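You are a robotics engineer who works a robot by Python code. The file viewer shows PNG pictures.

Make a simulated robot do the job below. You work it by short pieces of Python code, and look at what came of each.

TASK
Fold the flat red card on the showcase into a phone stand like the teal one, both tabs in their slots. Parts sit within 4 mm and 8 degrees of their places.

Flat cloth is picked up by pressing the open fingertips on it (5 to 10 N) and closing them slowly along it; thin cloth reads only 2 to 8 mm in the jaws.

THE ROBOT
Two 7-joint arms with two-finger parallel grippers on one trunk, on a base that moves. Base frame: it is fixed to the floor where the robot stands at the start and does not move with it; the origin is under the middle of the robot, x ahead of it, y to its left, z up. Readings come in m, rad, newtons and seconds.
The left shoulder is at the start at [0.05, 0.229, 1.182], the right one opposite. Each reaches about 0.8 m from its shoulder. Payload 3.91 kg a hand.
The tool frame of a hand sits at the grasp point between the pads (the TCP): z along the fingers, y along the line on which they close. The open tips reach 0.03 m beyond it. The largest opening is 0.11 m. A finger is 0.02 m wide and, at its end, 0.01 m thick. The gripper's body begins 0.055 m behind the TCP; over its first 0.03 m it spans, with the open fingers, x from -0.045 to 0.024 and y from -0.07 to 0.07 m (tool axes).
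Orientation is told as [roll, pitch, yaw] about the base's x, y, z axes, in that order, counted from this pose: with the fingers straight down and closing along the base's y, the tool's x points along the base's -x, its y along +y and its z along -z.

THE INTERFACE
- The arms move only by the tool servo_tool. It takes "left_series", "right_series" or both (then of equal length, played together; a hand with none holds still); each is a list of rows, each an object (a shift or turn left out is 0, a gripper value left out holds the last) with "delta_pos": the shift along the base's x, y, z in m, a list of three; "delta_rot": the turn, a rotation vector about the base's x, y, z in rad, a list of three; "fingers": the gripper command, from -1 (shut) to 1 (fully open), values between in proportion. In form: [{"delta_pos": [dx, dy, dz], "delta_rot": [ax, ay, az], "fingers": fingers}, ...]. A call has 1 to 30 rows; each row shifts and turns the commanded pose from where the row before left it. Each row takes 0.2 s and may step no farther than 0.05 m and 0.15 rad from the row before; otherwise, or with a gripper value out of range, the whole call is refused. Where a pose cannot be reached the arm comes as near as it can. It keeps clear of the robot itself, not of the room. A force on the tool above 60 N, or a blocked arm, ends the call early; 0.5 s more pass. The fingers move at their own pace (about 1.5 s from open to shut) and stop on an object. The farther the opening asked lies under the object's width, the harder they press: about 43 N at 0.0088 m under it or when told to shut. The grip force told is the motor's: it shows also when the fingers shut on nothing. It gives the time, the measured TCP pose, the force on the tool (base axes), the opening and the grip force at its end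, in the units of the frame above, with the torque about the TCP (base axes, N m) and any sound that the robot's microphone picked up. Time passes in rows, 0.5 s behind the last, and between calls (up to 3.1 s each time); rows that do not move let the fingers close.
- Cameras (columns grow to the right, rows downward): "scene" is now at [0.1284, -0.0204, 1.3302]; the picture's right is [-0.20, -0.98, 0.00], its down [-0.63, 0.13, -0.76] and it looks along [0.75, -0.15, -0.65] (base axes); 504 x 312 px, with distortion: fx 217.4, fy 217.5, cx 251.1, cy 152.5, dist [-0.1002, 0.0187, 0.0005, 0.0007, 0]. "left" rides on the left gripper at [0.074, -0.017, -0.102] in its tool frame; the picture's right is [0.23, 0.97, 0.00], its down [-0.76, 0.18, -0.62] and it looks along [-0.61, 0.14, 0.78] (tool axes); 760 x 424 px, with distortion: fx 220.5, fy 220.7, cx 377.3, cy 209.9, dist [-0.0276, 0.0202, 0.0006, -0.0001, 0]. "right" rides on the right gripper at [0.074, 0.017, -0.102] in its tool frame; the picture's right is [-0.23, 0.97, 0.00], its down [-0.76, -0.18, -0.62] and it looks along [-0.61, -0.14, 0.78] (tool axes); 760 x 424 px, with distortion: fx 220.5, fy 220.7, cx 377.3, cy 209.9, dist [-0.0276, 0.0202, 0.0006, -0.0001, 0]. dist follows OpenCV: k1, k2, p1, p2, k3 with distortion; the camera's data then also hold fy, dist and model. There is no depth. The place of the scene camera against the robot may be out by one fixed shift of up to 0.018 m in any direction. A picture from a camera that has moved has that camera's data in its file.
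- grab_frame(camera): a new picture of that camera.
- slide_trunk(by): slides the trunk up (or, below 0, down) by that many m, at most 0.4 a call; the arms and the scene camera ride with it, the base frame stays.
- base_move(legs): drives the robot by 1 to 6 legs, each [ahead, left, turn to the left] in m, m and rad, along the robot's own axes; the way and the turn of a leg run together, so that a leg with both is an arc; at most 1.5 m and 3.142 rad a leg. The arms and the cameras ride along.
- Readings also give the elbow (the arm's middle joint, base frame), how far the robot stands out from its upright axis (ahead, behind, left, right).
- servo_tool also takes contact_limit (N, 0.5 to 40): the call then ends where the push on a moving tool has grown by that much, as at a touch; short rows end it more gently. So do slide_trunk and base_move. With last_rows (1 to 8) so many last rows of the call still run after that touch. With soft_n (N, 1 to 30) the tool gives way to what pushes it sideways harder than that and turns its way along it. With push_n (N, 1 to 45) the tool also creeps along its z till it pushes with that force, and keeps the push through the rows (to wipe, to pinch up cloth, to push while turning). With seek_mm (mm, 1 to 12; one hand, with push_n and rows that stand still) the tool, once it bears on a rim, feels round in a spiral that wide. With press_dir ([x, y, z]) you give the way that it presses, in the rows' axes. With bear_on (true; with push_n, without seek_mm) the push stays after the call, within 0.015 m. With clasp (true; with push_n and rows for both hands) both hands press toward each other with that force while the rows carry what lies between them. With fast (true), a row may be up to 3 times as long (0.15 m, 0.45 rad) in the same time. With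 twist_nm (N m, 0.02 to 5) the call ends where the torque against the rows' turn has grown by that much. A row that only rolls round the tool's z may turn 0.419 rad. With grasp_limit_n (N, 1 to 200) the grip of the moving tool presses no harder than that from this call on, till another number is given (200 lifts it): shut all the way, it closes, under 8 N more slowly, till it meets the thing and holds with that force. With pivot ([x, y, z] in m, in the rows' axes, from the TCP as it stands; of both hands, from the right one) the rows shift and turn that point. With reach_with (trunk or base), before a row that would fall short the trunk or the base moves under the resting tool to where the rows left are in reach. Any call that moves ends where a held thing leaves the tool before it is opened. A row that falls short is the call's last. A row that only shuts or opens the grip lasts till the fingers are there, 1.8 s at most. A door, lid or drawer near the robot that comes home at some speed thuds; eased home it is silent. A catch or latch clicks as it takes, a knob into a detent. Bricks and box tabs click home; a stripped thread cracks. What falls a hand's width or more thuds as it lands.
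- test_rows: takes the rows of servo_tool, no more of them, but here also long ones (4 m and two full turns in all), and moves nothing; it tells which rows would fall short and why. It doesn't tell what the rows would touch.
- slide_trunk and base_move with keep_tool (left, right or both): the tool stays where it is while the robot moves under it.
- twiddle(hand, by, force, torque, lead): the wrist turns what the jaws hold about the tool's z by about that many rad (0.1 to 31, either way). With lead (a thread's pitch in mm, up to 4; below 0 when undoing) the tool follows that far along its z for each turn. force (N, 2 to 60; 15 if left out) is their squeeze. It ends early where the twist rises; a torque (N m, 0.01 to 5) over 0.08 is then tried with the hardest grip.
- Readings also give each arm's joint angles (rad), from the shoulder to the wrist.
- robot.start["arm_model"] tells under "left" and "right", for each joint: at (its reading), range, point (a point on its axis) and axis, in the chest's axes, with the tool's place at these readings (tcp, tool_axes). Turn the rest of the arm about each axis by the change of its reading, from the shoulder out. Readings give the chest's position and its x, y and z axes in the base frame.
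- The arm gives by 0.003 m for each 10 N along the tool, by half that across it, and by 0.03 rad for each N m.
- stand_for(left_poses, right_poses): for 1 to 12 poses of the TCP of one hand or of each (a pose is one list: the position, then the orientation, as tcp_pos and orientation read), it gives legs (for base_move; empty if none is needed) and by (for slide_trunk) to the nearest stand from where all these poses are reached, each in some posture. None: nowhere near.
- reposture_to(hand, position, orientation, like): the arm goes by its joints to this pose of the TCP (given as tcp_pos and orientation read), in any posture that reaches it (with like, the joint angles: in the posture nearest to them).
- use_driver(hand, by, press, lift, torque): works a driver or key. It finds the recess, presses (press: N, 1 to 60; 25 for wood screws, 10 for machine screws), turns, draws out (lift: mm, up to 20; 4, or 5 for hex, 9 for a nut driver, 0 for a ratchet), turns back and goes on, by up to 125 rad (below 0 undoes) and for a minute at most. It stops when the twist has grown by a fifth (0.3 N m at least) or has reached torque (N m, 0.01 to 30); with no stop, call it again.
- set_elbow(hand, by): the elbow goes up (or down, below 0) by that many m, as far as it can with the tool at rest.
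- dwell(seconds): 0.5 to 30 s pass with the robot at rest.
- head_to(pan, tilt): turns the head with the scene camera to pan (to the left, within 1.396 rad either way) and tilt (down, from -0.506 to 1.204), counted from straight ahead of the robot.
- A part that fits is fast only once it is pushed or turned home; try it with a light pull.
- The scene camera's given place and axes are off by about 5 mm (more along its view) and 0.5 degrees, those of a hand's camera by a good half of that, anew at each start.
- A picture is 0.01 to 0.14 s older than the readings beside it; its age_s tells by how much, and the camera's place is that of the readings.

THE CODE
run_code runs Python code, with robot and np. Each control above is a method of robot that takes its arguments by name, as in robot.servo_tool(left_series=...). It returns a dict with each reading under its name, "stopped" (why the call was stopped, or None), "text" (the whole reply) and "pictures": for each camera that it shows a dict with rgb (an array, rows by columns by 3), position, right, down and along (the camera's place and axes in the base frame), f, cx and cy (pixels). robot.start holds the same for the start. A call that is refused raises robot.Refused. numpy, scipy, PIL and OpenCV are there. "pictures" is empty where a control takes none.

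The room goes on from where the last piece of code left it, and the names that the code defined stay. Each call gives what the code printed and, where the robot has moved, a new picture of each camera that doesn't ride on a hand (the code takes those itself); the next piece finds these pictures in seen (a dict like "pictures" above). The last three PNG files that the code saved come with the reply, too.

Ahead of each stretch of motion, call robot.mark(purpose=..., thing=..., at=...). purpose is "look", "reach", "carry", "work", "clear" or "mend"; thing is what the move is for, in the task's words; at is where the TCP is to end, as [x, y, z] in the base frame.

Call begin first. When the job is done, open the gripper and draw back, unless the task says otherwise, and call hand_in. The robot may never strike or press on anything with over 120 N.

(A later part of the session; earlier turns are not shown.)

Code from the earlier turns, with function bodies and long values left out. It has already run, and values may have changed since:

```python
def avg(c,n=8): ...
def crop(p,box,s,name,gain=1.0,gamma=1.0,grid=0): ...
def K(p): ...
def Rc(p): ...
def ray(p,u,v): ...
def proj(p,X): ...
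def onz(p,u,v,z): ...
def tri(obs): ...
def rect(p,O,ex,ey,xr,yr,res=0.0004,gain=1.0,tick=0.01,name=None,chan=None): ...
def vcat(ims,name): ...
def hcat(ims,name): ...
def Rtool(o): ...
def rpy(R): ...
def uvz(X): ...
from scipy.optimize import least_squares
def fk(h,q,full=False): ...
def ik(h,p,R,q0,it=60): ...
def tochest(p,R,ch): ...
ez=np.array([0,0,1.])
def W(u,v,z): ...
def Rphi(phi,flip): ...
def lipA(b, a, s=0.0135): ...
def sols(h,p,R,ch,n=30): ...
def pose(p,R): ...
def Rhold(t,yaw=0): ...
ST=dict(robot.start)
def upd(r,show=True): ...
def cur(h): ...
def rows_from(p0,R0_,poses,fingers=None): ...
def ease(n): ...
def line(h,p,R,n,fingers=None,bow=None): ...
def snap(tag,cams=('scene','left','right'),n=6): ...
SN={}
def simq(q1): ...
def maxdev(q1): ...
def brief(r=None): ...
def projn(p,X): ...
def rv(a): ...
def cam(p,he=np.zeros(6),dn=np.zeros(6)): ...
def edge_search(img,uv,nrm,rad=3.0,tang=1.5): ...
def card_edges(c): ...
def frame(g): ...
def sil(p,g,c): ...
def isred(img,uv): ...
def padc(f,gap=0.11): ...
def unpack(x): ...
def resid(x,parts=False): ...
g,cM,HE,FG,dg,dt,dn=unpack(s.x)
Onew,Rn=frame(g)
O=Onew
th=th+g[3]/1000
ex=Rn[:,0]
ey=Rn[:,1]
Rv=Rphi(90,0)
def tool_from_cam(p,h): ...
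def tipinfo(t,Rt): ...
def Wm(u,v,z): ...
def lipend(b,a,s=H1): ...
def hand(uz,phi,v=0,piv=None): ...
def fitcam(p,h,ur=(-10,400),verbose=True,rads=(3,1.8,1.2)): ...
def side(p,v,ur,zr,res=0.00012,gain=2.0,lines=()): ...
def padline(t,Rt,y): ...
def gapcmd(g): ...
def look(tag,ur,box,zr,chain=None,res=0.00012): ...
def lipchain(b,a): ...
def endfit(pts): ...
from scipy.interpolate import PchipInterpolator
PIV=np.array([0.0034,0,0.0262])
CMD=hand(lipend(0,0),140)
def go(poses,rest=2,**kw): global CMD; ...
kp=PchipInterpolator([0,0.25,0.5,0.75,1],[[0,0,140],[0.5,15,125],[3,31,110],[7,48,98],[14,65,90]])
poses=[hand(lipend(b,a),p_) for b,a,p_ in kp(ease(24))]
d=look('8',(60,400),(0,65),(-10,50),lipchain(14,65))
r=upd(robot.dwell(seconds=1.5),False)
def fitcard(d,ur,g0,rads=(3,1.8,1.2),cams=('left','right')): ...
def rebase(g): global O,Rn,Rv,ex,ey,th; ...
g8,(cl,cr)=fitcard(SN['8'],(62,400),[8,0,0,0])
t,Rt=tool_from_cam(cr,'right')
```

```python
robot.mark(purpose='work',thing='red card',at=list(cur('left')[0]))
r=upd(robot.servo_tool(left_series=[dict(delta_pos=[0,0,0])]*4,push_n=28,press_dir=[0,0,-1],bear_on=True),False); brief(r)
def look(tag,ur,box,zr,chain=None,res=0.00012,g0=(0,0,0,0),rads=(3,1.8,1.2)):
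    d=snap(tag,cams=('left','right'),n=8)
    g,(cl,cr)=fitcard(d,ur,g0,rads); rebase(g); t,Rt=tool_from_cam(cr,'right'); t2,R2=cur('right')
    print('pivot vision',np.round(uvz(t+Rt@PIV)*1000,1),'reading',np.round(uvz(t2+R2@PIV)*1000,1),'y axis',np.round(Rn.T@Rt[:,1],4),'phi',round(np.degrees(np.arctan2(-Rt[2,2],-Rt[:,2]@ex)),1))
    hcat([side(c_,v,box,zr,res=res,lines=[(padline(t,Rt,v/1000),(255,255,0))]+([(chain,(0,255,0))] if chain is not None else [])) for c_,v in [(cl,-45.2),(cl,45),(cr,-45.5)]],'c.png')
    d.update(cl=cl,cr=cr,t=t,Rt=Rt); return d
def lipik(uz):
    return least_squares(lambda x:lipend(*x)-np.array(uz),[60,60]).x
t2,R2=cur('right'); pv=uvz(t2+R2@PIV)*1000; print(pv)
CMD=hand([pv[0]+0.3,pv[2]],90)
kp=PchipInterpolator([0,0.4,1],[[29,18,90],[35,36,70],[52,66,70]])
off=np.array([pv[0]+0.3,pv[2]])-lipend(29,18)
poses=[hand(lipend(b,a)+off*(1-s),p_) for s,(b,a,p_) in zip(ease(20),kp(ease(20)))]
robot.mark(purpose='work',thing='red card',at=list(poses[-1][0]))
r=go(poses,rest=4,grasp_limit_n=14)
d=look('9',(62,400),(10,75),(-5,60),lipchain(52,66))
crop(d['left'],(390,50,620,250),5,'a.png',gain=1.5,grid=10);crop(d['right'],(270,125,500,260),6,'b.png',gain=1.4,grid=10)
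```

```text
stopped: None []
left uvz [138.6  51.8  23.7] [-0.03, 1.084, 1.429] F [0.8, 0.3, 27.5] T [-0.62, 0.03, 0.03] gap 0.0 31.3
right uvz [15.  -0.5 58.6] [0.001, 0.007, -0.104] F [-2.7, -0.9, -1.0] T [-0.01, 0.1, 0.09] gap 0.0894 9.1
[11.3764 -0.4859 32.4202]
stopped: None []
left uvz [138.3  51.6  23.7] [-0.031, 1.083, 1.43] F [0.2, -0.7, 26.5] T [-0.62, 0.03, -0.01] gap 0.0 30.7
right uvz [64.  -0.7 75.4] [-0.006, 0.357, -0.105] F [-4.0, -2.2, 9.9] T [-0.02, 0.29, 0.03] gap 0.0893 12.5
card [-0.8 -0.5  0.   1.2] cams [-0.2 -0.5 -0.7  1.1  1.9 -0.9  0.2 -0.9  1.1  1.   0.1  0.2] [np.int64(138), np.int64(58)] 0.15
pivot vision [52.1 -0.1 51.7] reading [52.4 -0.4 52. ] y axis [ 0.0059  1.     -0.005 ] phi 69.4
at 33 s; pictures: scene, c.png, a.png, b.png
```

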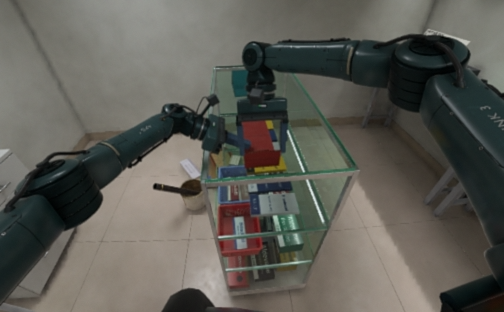

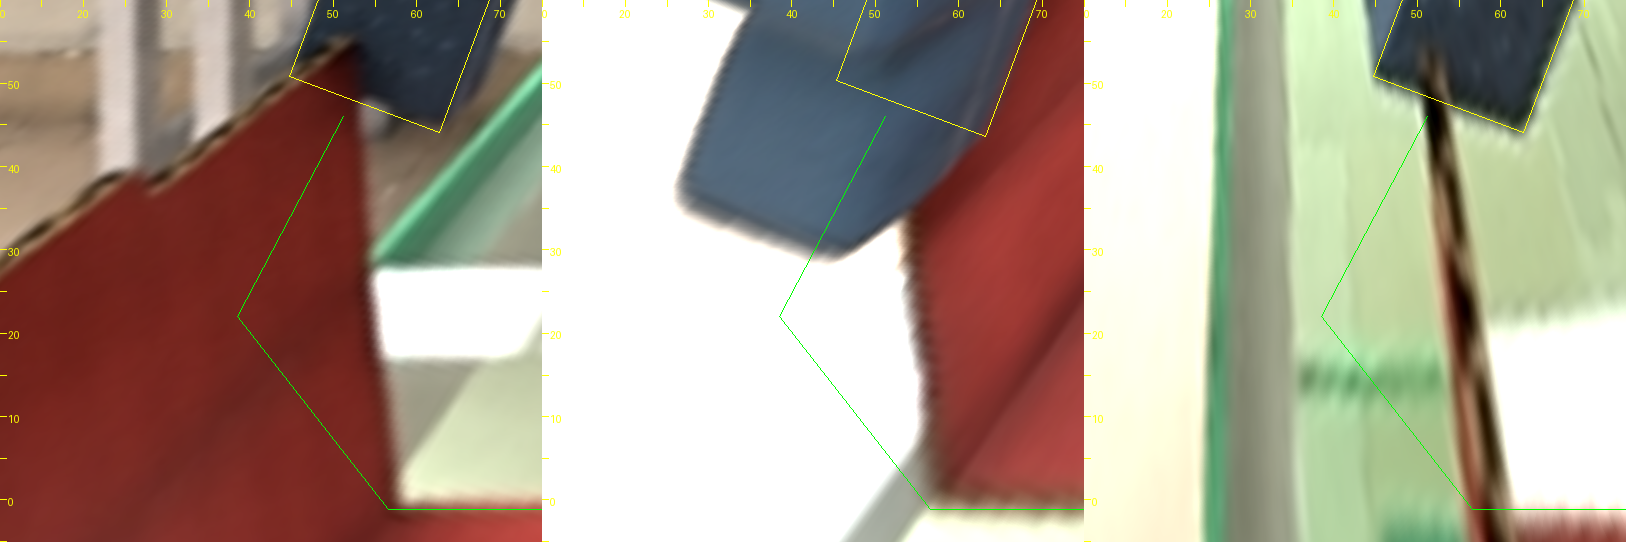

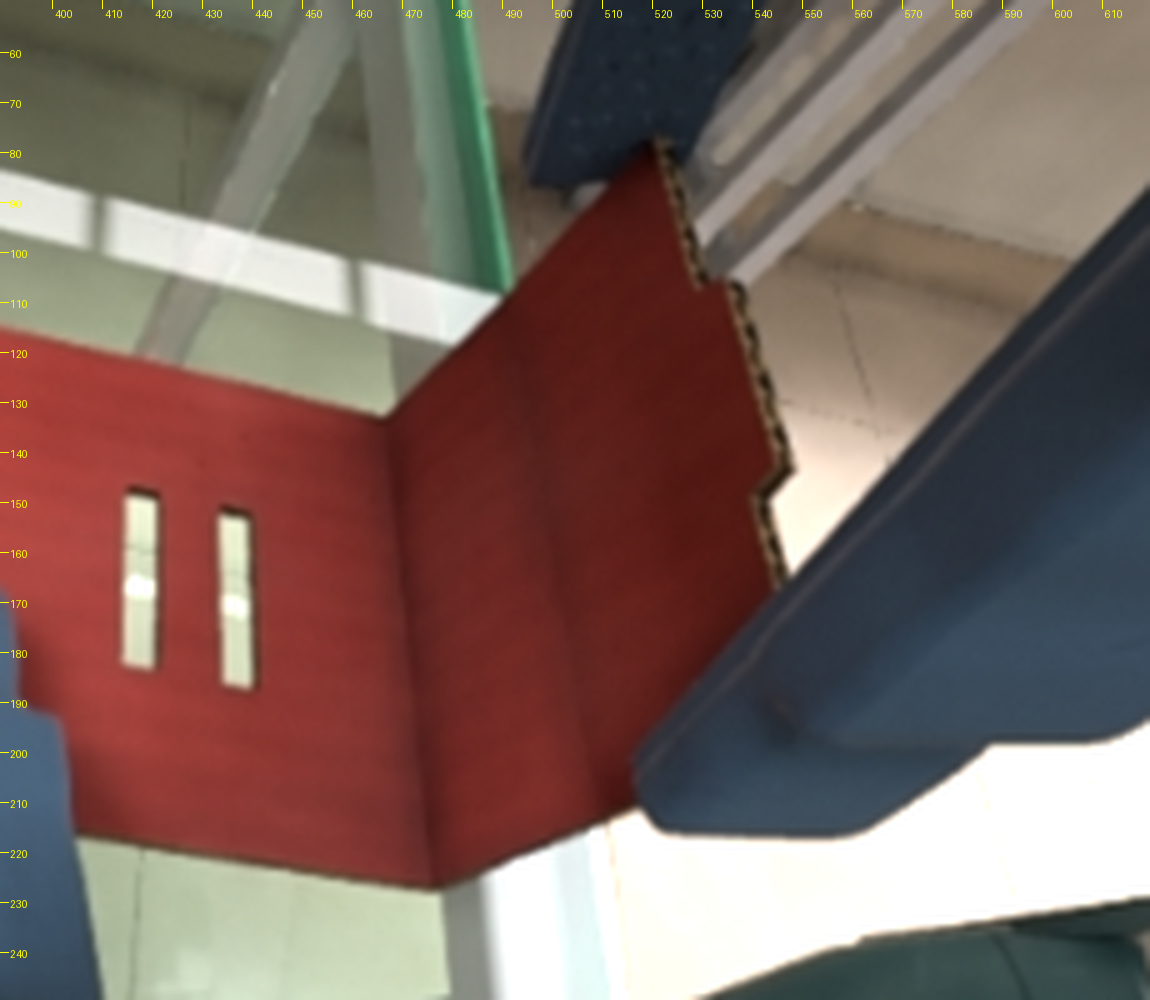

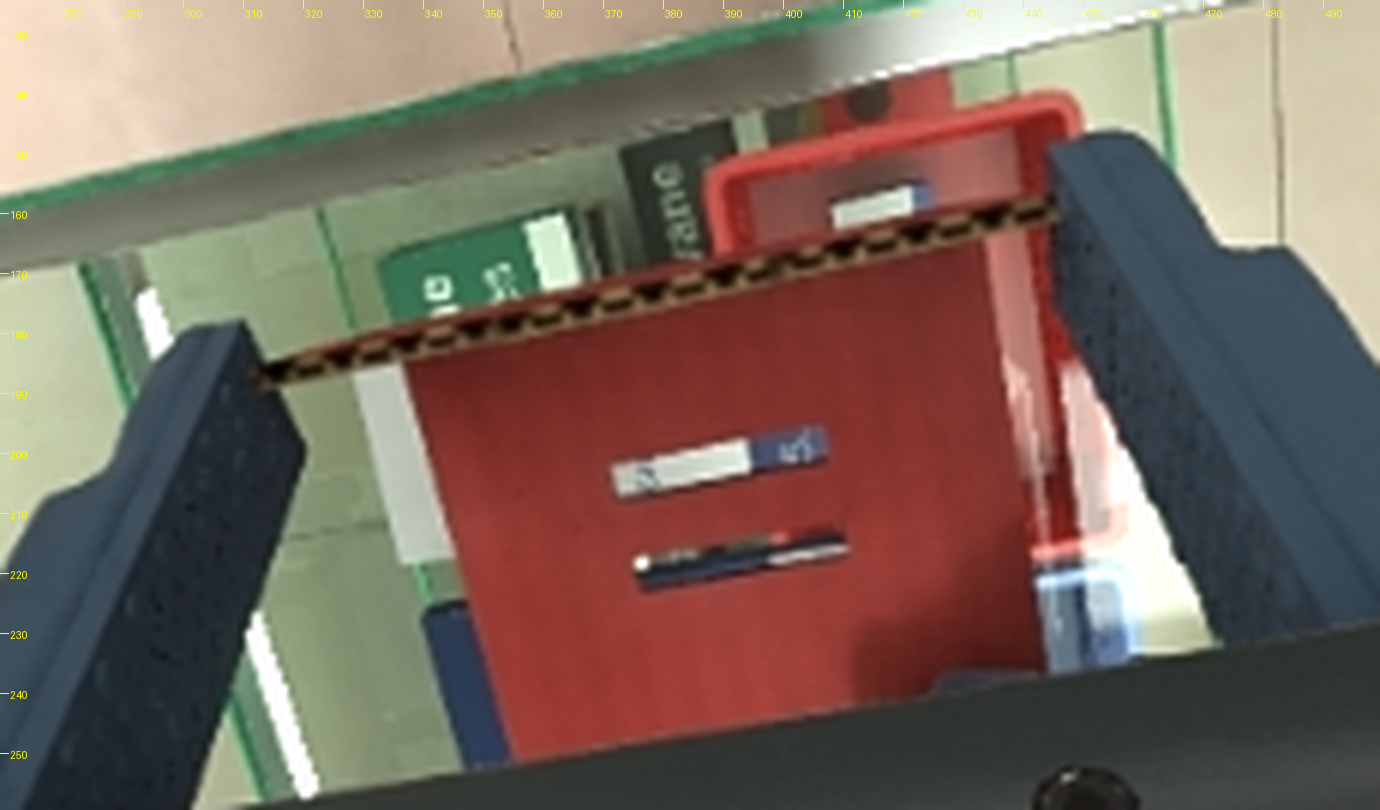

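```python
PIV2=np.array([0,0,0.024])
p0,Ra=cur('right')
for pm,pe in [(190,55),(180,45),(170,40)]:
    path=[hand(lipend(b,0,24),p_) for b,p_ in [(110,78),(142,90)]]
    path+=[hand(lipend(120,0,14),p_,piv=PIV2) for p_ in (120,150,pm)]
    path+=[hand(lipend(120-b_,a+b_,14),pm-a,piv=PIV2) for a,b_ in [(30,5),(60,8),(90,10),(110,12),(120,12),(pm-pe,12)]]
    print(pm,pe,robot.test_rows(right_series=rows_from(p0,Ra,path))['text'])
print(ST['right_joint angles'])
```

```text
190 55 every row is in reach
180 45 right hand would fall short: row 11 (row 11: joint 6 at its end (1 is at the shoulder); short by 0.003 m and 0.157 rad; no clear posture reaches the last pose from here; it does with the base 0.1 m ahead and 0.0 to the left; it does with the tool turned by [0.227, -0.401, -0.262] rad about the base axes; with reach_with the robot looks for a place from which the rows are in reach)
170 40 right hand would fall short: row 10, 11 (row 10: joint 6 at its end (1 is at the shoulder); short by 0.002 m and 0.07 rad; no clear posture reaches the last pose from here; it does with the base 0.1 m ahead and 0.0 to the left; it does with the tool turned by [-0.052, -0.524, 0.0] rad about the base axes; with reach_with the robot looks for a place from which the rows are in reach)
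[1.77, 0.33, -1.934, 1.072, 2.135, -1.669, 0.778]
at 33 s; pictures: scene
```

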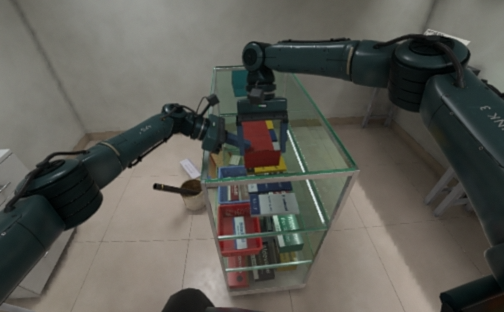

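```python
bs=84+(142-84)*ease(16)
poses=[hand(lipend(b,0,min(23.0,18+2.2*(i+1))),70+20*(b-84)/58) for i,b in enumerate(bs)]
robot.mark(purpose='work',thing='red card',at=list(poses[-1][0]))
r=go(poses,rest=5,grasp_limit_n=9)
d=look('10',(110,400),(50,115),(-5,55),lipchain(142,0))
crop(d['left'],(350,50,580,250),5,'a.png',gain=1.5,grid=10);crop(d['right'],(270,105,500,260),6,'b.png',gain=1.4,grid=10)
```

```text
stopped: None []
left uvz [139.4  51.9  23.6] [-0.029, 1.085, 1.431] F [-0.7, 1.0, 27.2] T [-0.57, 0.08, 0.01] gap 0.0 31.5
right uvz [103.6   0.   59.7] [-0.003, 0.001, -0.108] F [-1.5, 0.8, 3.3] T [-0.02, 0.12, -0.01] gap 0.0893 8.7
card [ 1.1 -0.3  0.   1.4] cams [ 0.1 -0.5 -0.1  0.1  1.5 -0.8  0.3  0.  -0.2 -0.2  0.2  0.2] [np.int64(88), np.int64(25)] 0.18
pivot vision [99.6 -0.3 32.6] reading [99.1  0.2 33.5] y axis [ 0.012   0.9999 -0.0036] phi 90.0
at 38 s; pictures: scene, c.png, a.png, b.png
```

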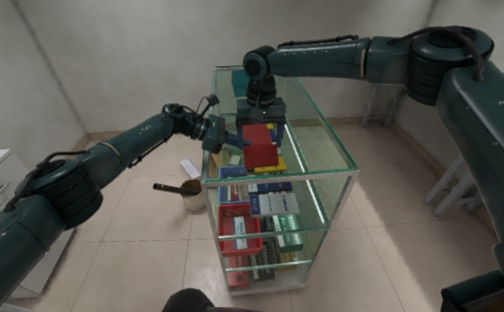

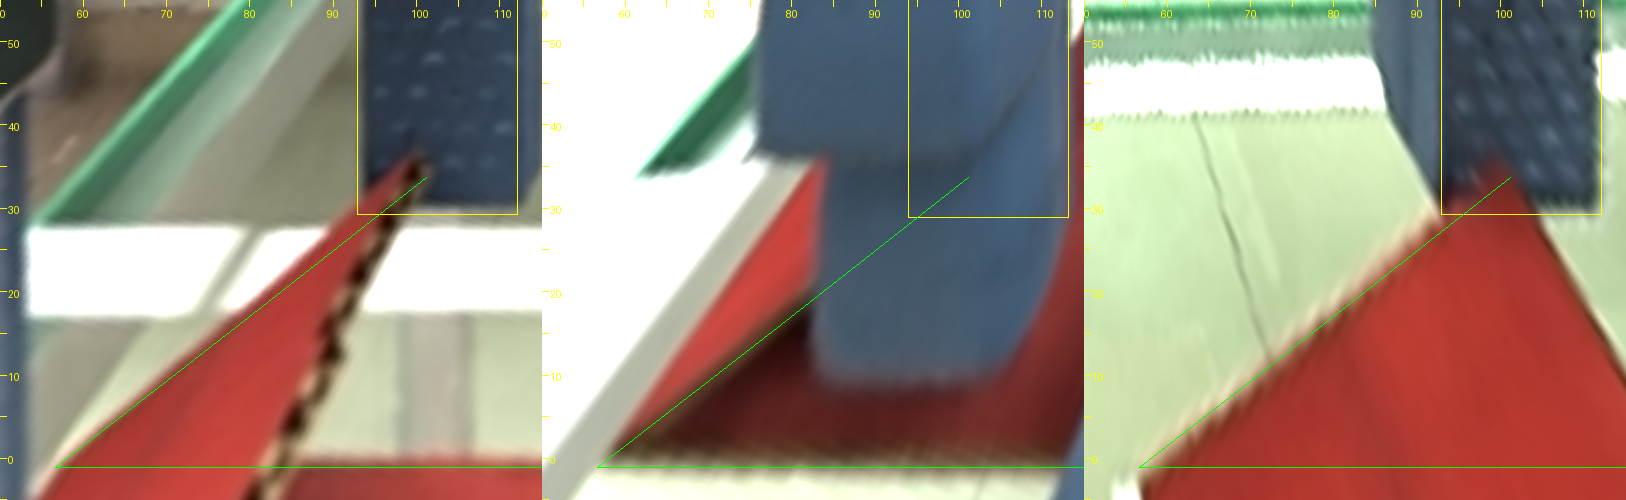

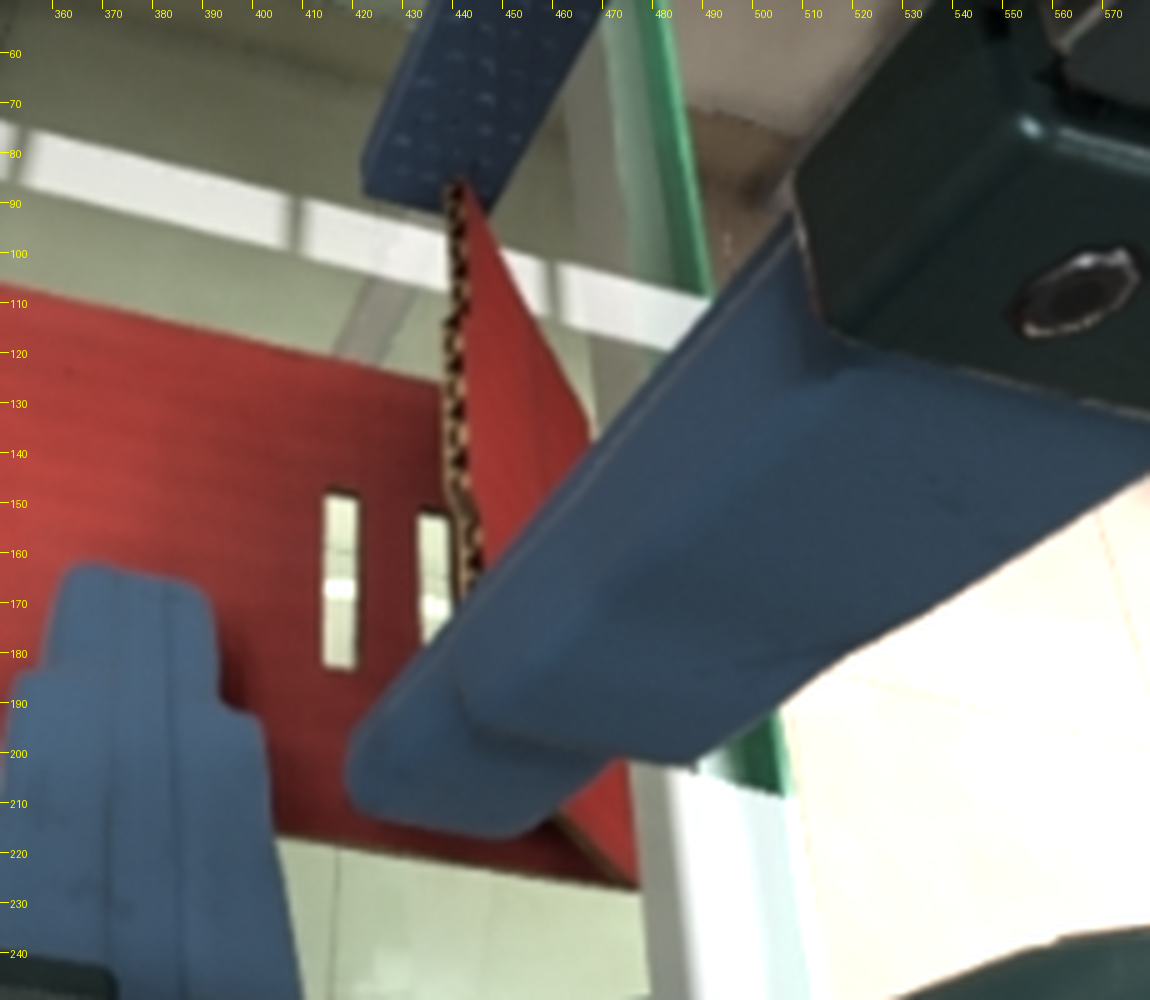

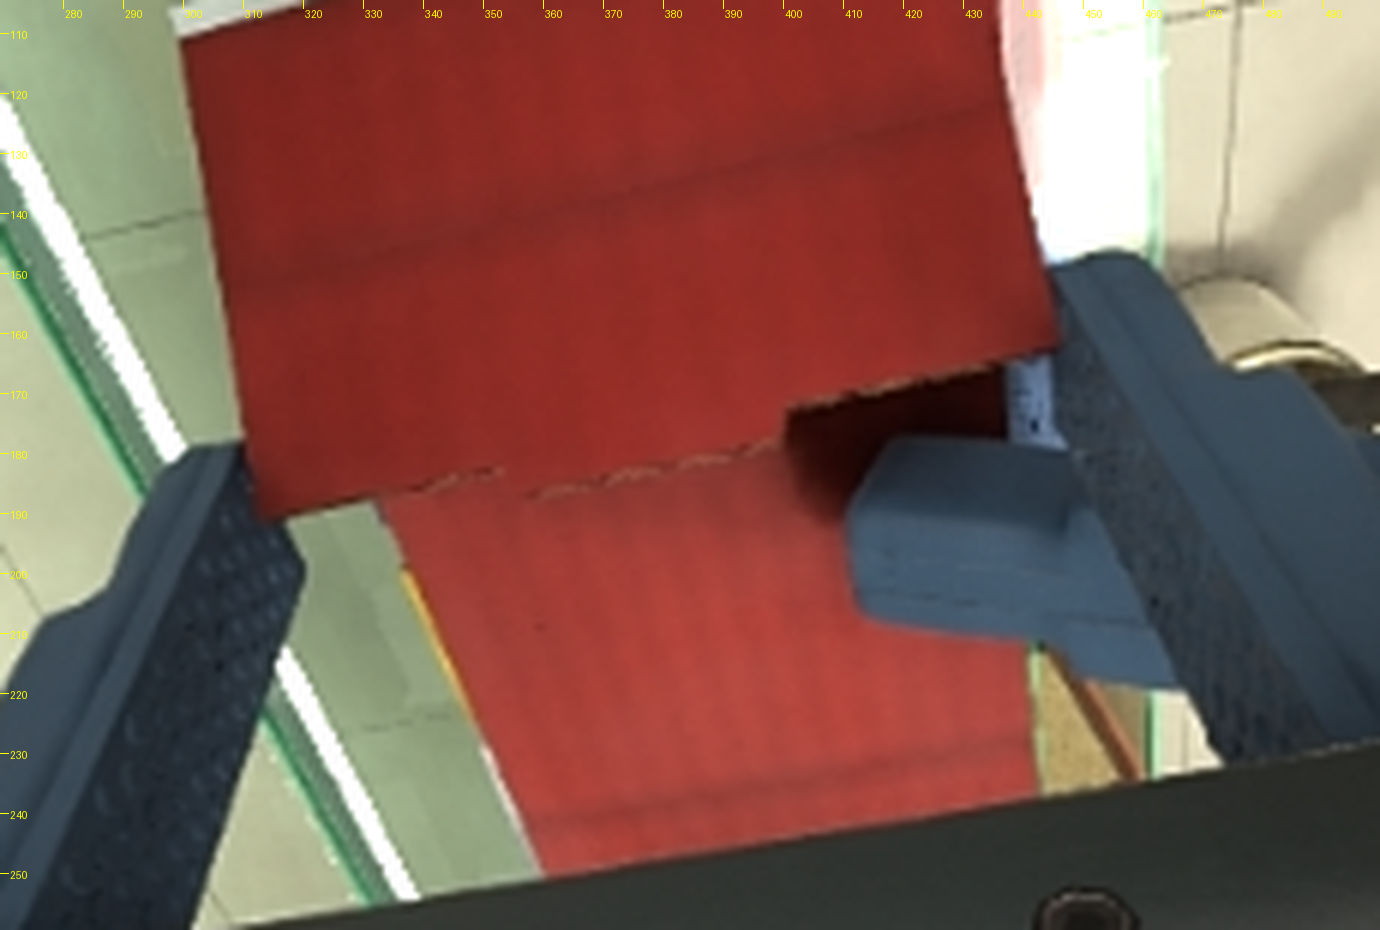

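```python
robot.mark(purpose='clear',thing='red card',at=list(cur('right')[0]))
r=upd(robot.servo_tool(right_series=[dict(fingers=gapcmd(0.099))]),False); brief(r)
d=look('11',(70,400),(45,110),(-5,60),lipchain(120,0))
crop(d['left'],(350,50,580,250),5,'a.png',gain=1.5,grid=10)
```

```text
stopped: None []
left uvz [138.5  51.9  23.6] [-0.026, 1.085, 1.431] F [-0.8, 0.1, 28.1] T [-0.59, 0.08, -0.04] gap 0.0 31.1
right uvz [102.3   0.5  56.6] [-0.003, -0.002, -0.108] F [-0.7, -0.6, 0.7] T [-0.04, 0.0, 0.02] gap 0.0991 0.1
card [ 0.1  0.6  0.  -0.7] cams [ 0.6  0.1 -0.4 -0.2  0.2 -0.3 -0.1  0.4  0.3 -0.3 -0.2  0.4] [np.int64(125), np.int64(75)] 0.16
pivot vision [99.8 -0.3 30.7] reading [98.9 -0.1 30.4] y axis [ 0.0108  0.9999 -0.0041] phi 90.2
at 39 s; pictures: scene, c.png, a.png
```

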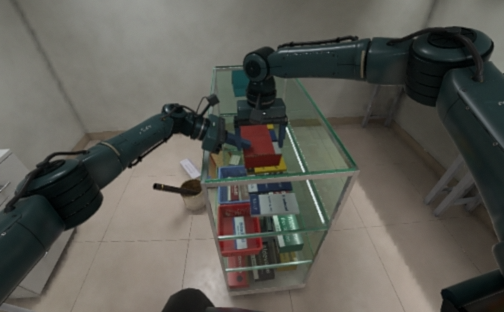

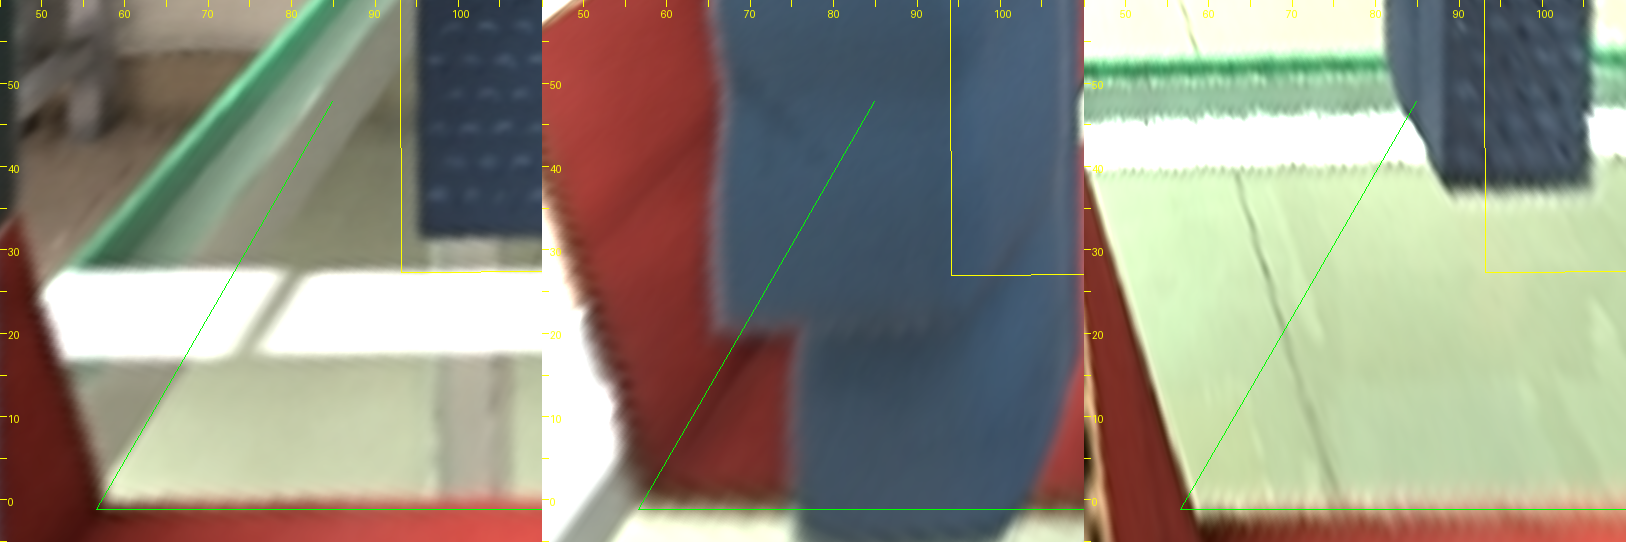

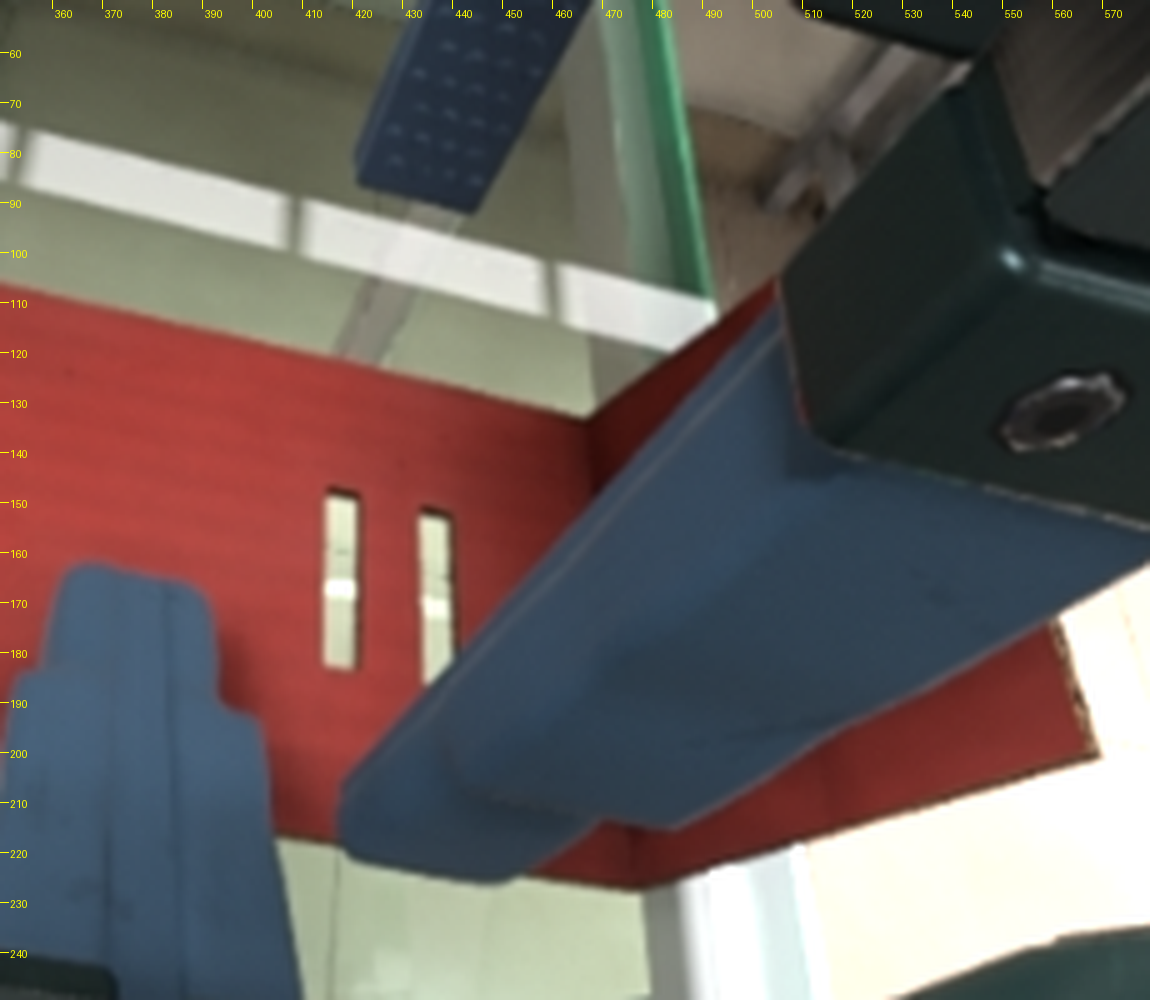

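```python
hcat([side(c_,v,(20,75),(-5,60),lines=[(lipchain(72,0),(0,255,0))]) for c_,v in [(d['cl'],-45),(d['cl'],45),(d['cr'],-45)]],'c.png')
PIV2=np.array([-0.0097,0,0.0266]); SP=25.5
p0,Ra=cur('right')
for pm in [218,212,205]:
    path=[hand(lipend(b,0,SP),p_,piv=PIV2) for b,p_ in ((115,120),(90,155),(75,185),(72,pm))]
    path+=[hand(lipend(b,a,SP),max(56,pm-(a+b-72)),piv=PIV2) for b,a in [(73,20),(74,40),(77,60),(82,80),(95,108),(108,117),(121.5,117)]]
    print(pm,robot.test_rows(right_series=rows_from(p0,Ra,path))['text'])
print('glass edge',uvz(onz(d['cl'],488,90,O[2]-0.0023))*1000)
rect(SN['9']['cr'],O-ez*0.0023,ex,ey,(0,0.07),(-0.07,0.07),res=0.0003,name='a.png')
```

```text
218 every row is in reach
212 every row is in reach
205 every row is in reach
glass edge [  25.6268 -116.0686   -2.3   ]
at 39 s; pictures: scene, c.png, a.png
```

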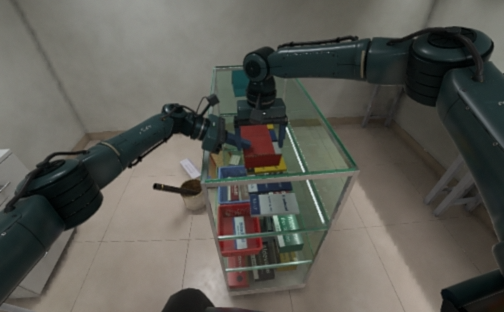

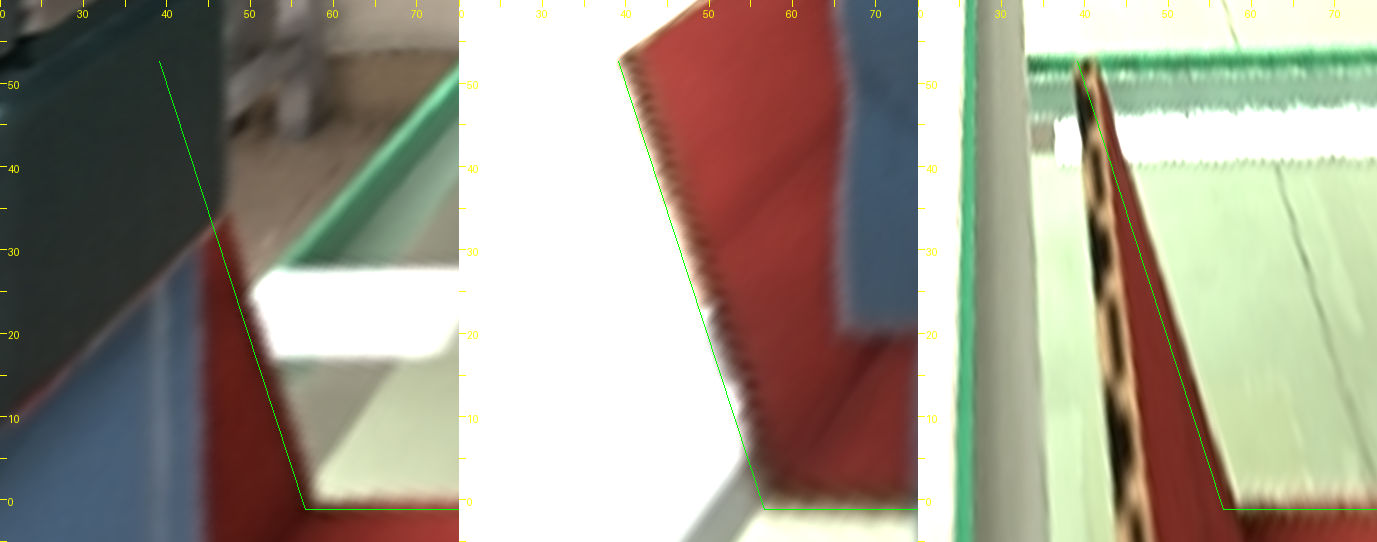

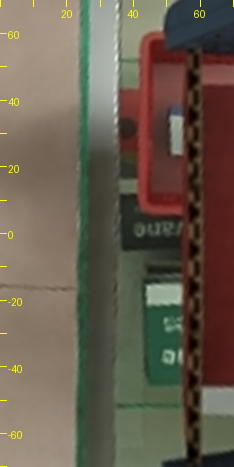

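```python
t2,R2=cur('right'); pv=(uvz(t2+R2@PIV2)+uvz(d['t']+d['Rt']@PIV2))*500; print(pv)
CMD=((t2+d['t'])/2,R2)
tg=lipend(72.7,0.5,SP)
kp=PchipInterpolator([0,0.5,1],[[pv[0],pv[2],90],[66,53,152],[tg[0],tg[1],215]])
poses=[hand((u,z),p_,piv=PIV2) for u,z,p_ in kp(ease(22))]
rr=rows_from(CMD[0],CMD[1],poses,fingers=gapcmd(0.106))+[{}]
robot.mark(purpose='reach',thing='red card',at=list(poses[-1][0]))
r=upd(robot.servo_tool(right_series=rr),False); brief(r); CMD=poses[-1]; print(ST['right_joint angles'])
def lookL(tag,ur,box,zr,chain,piv,gap=None,res=0.00012,g0=(0,0,0,0)):
    d=snap(tag,cams=('left','right'),n=8)
    g,(cl,)=fitcard(d,ur,g0,cams=('left',)); rebase(g); t2,R2=cur('right'); cr=cam(d['right'],HE['right']); t,Rt=tool_from_cam(cr,'right'); t=(t+t2)/2
    print('pivot',np.round(uvz(t+R2@piv)*1000,1),'y axis',np.round(Rn.T@R2[:,1],4),'phi',round(np.degrees(np.arctan2(-R2[2,2],-R2[:,2]@ex))%360,1))
    yv=-(ST['right_finger_gap']*500+0.9); v0=uvz(t)[1]*1000
    hcat([side(c_,v,box,zr,res=res,lines=[(padline(t,R2,v/1000),(255,255,0)),(chain,(0,255,0))]) for c_,v in [(cl,yv+v0),(cl,-45),(cl,45)]],'c.png')
    d.update(cl=cl,cr=cr,t=t,Rt=R2); return d
d=lookL('12',(62,400),(10,70),(10,65),lipchain(72.7,0.5),PIV2); print(tg)
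crop(d['left'],(390,50,620,250),5,'a.png',gain=1.5,grid=10);crop(d['right'],(270,105,500,260),6,'b.png',gain=1.4,grid=10)
```

```text
[112.4442  -0.3257  30.1626]
stopped: None []
left uvz [138.7  51.5  23.6] [-0.028, 1.086, 1.431] F [0.6, 0.3, 28.1] T [-0.62, 0.07, -0.02] gap 0.0 30.9
right uvz [24.5 -0.4 28.5] [-3.14, -0.961, 3.043] F [-0.5, 0.1, 0.1] T [0.0, -0.01, -0.01] gap 0.106 0.1
[1.077, 0.473, -2.072, 1.67, -1.126, -1.93, 2.068]
card [ 0.6 -0.2  0.  -0.2] cams [ 0.1 -0.1 -0.3 -0.4  0.3 -0.2] [np.int64(138)] 0.13
pivot [40.5 -1.  51.6] y axis [-0.0006  1.     -0.0009] phi 214.9
[40.4869 51.3316]
at 44 s; pictures: scene, c.png, a.png, b.png
```

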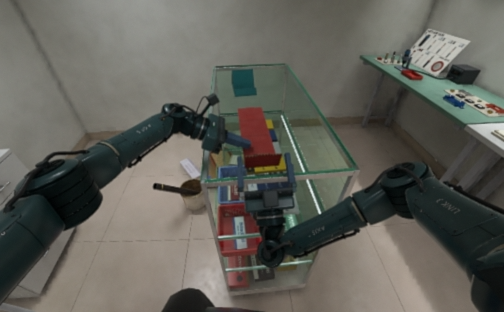

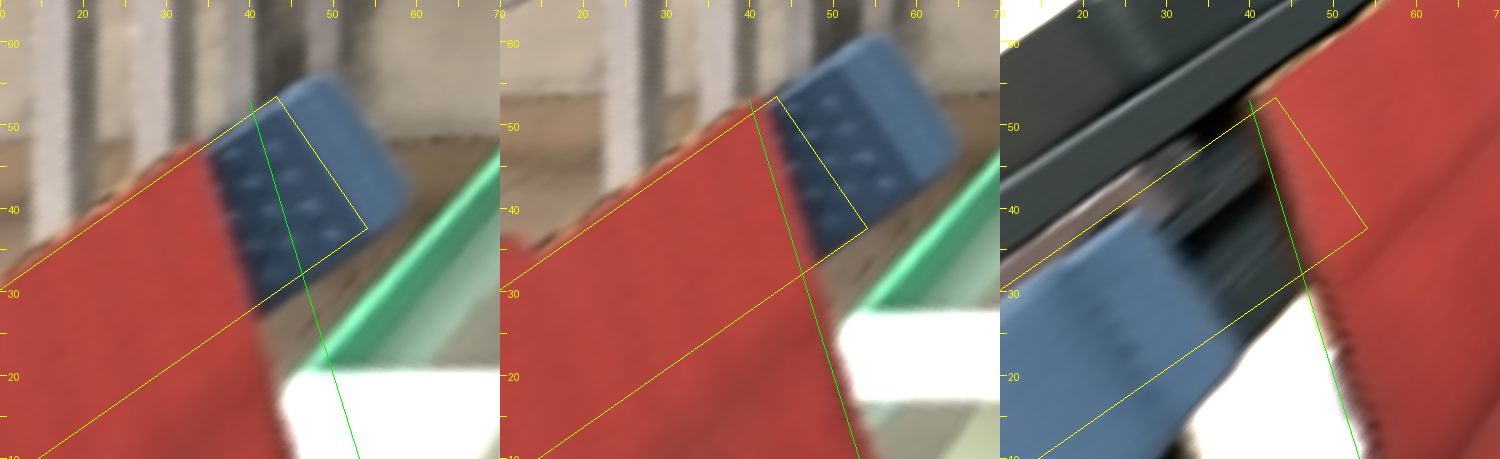

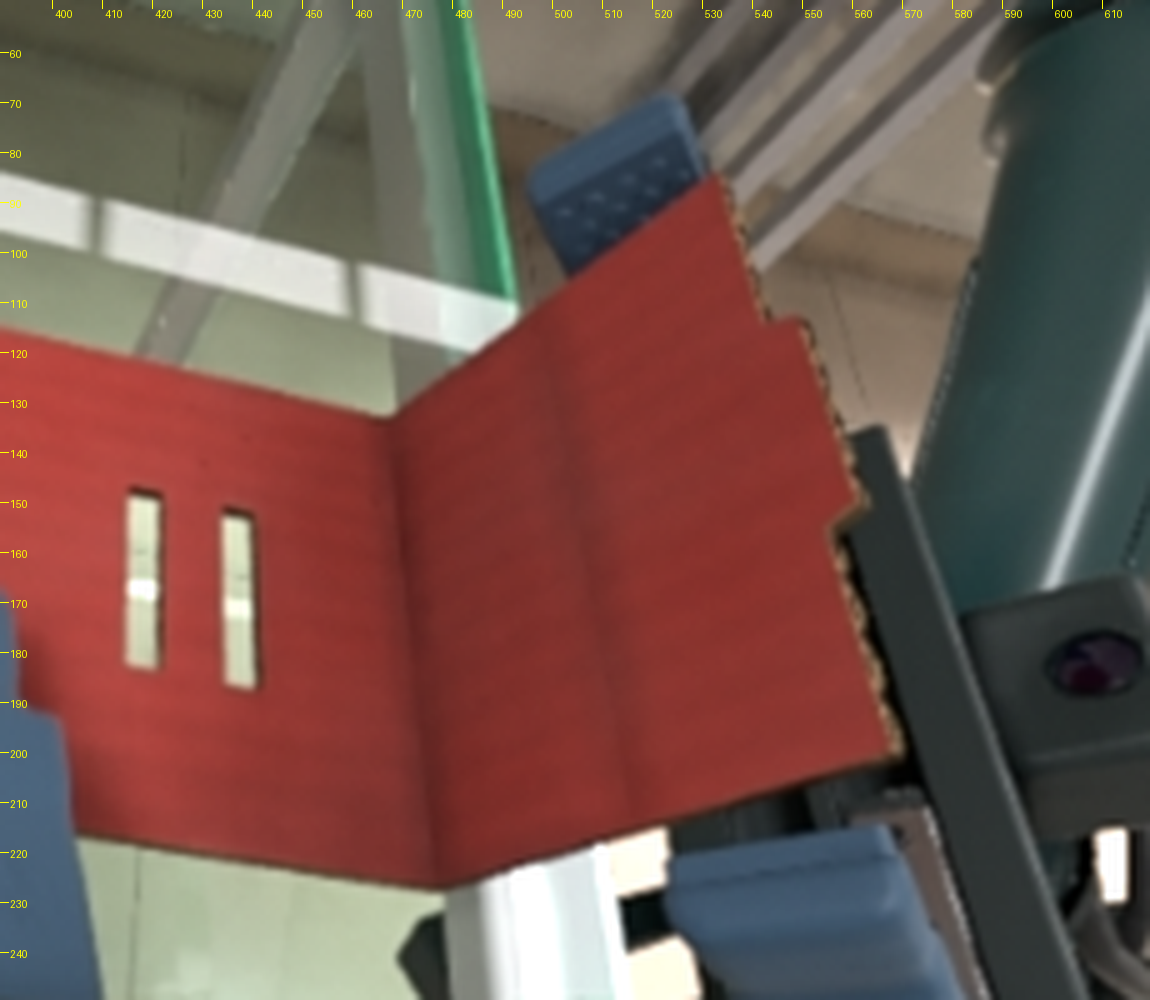

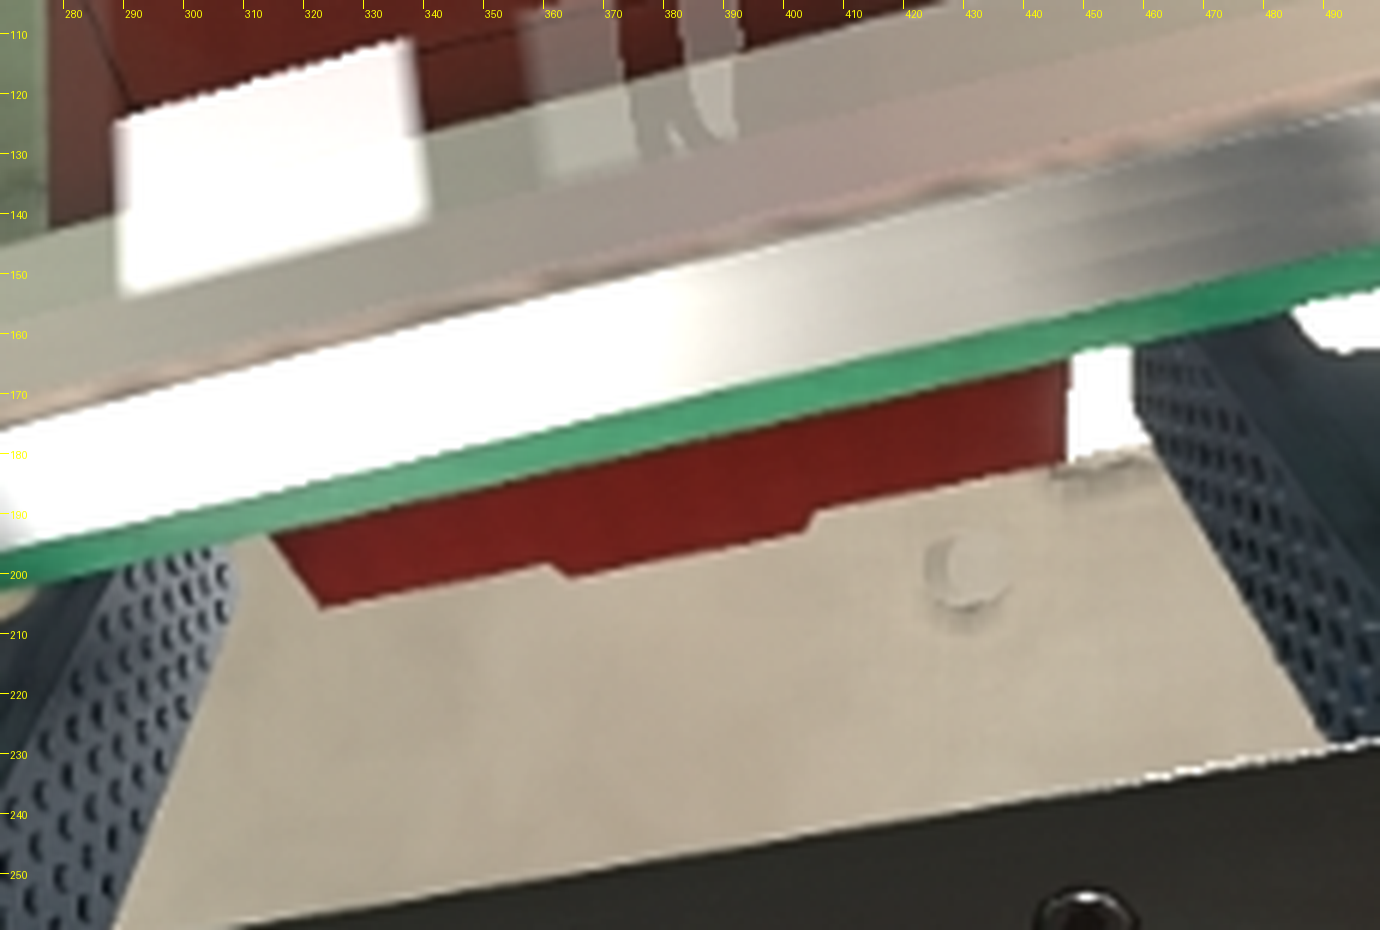

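```python
print('end in tool frame',endfit(np.array([[322.7,205.8],[447.3,181.3]])))
CMD=hand(lipend(72.7,0.5,SP),215,piv=PIV2)
KP=PchipInterpolator([73.2,114,162,203,225,238.5],[[72.7,0.5],[75,39],[83,79],[96,107],[108,117],[121.5,117]])
def lippose(al,dz=(0,0)):
    b,a=KP(al); return hand(lipend(b,a,SP)+np.array(dz),max(57,215-(a+b-73.2)),piv=PIV2)
poses=[lippose(73.2+(185-73.2)*s) for s in ease(27)]
print(robot.test_rows(right_series=rows_from(CMD[0],CMD[1],poses+[lippose(a) for a in (205,225,238.5)]))['text'])
robot.mark(purpose='reach',thing='red card',at=list(cur('right')[0]))
r=upd(robot.servo_tool(right_series=[dict(fingers=-1),{}],grasp_limit_n=14),False); brief(r)
if 0.087<ST['right_finger_gap']<0.091:
    robot.mark(purpose='work',thing='red card',at=list(poses[-1][0]))
    r=go(poses,rest=3); print(ST['right_joint angles'],KP(185))
    d=lookL('13',(95,400),(40,100),(-5,50),lipchain(*KP(185)),PIV2)
    crop(d['left'],(350,50,580,250),5,'a.png',gain=1.5,grid=10);crop(d['right'],(270,105,500,260),6,'b.png',gain=1.4,grid=10)
```

```text
end in tool frame [-12.4787   0.8658  25.4872  -0.0103  -0.004 ]
every row is in reach
stopped: None []
left uvz [138.1  51.8  23.6] [-0.028, 1.086, 1.431] F [-0.2, -0.7, 28.1] T [-0.6, 0.05, 0.0] gap 0.0 31.3
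right uvz [24.1 -0.3 27.7] [-3.138, -0.961, 3.045] F [-0.3, 0.2, -0.8] T [0.02, 0.0, -0.02] gap 0.0889 11.4
stopped: None []
left uvz [137.9  51.6  23.6] [-0.028, 1.086, 1.431] F [0.1, -0.7, 27.9] T [-0.62, 0.06, 0.0] gap 0.0 30.9
right uvz [66.6 -0.2 56.3] [0.009, -0.237, -0.097] F [5.2, -0.7, 9.5] T [-0.04, -0.12, 0.01] gap 0.0889 11.4
[1.365, 0.567, -1.302, 1.66, 1.199, -1.635, 1.127] [89.3259 95.8369]
card [-0.3 -0.1  0.   0. ] cams [ 0.  -0.1 -0.2  0.1  0.7 -0.2] [np.int64(110)] 0.19
pivot [82.8 -0.4 32.7] y axis [-0.003   1.      0.0087] phi 103.6
at 52 s; pictures: scene, c.png, a.png, b.png
```

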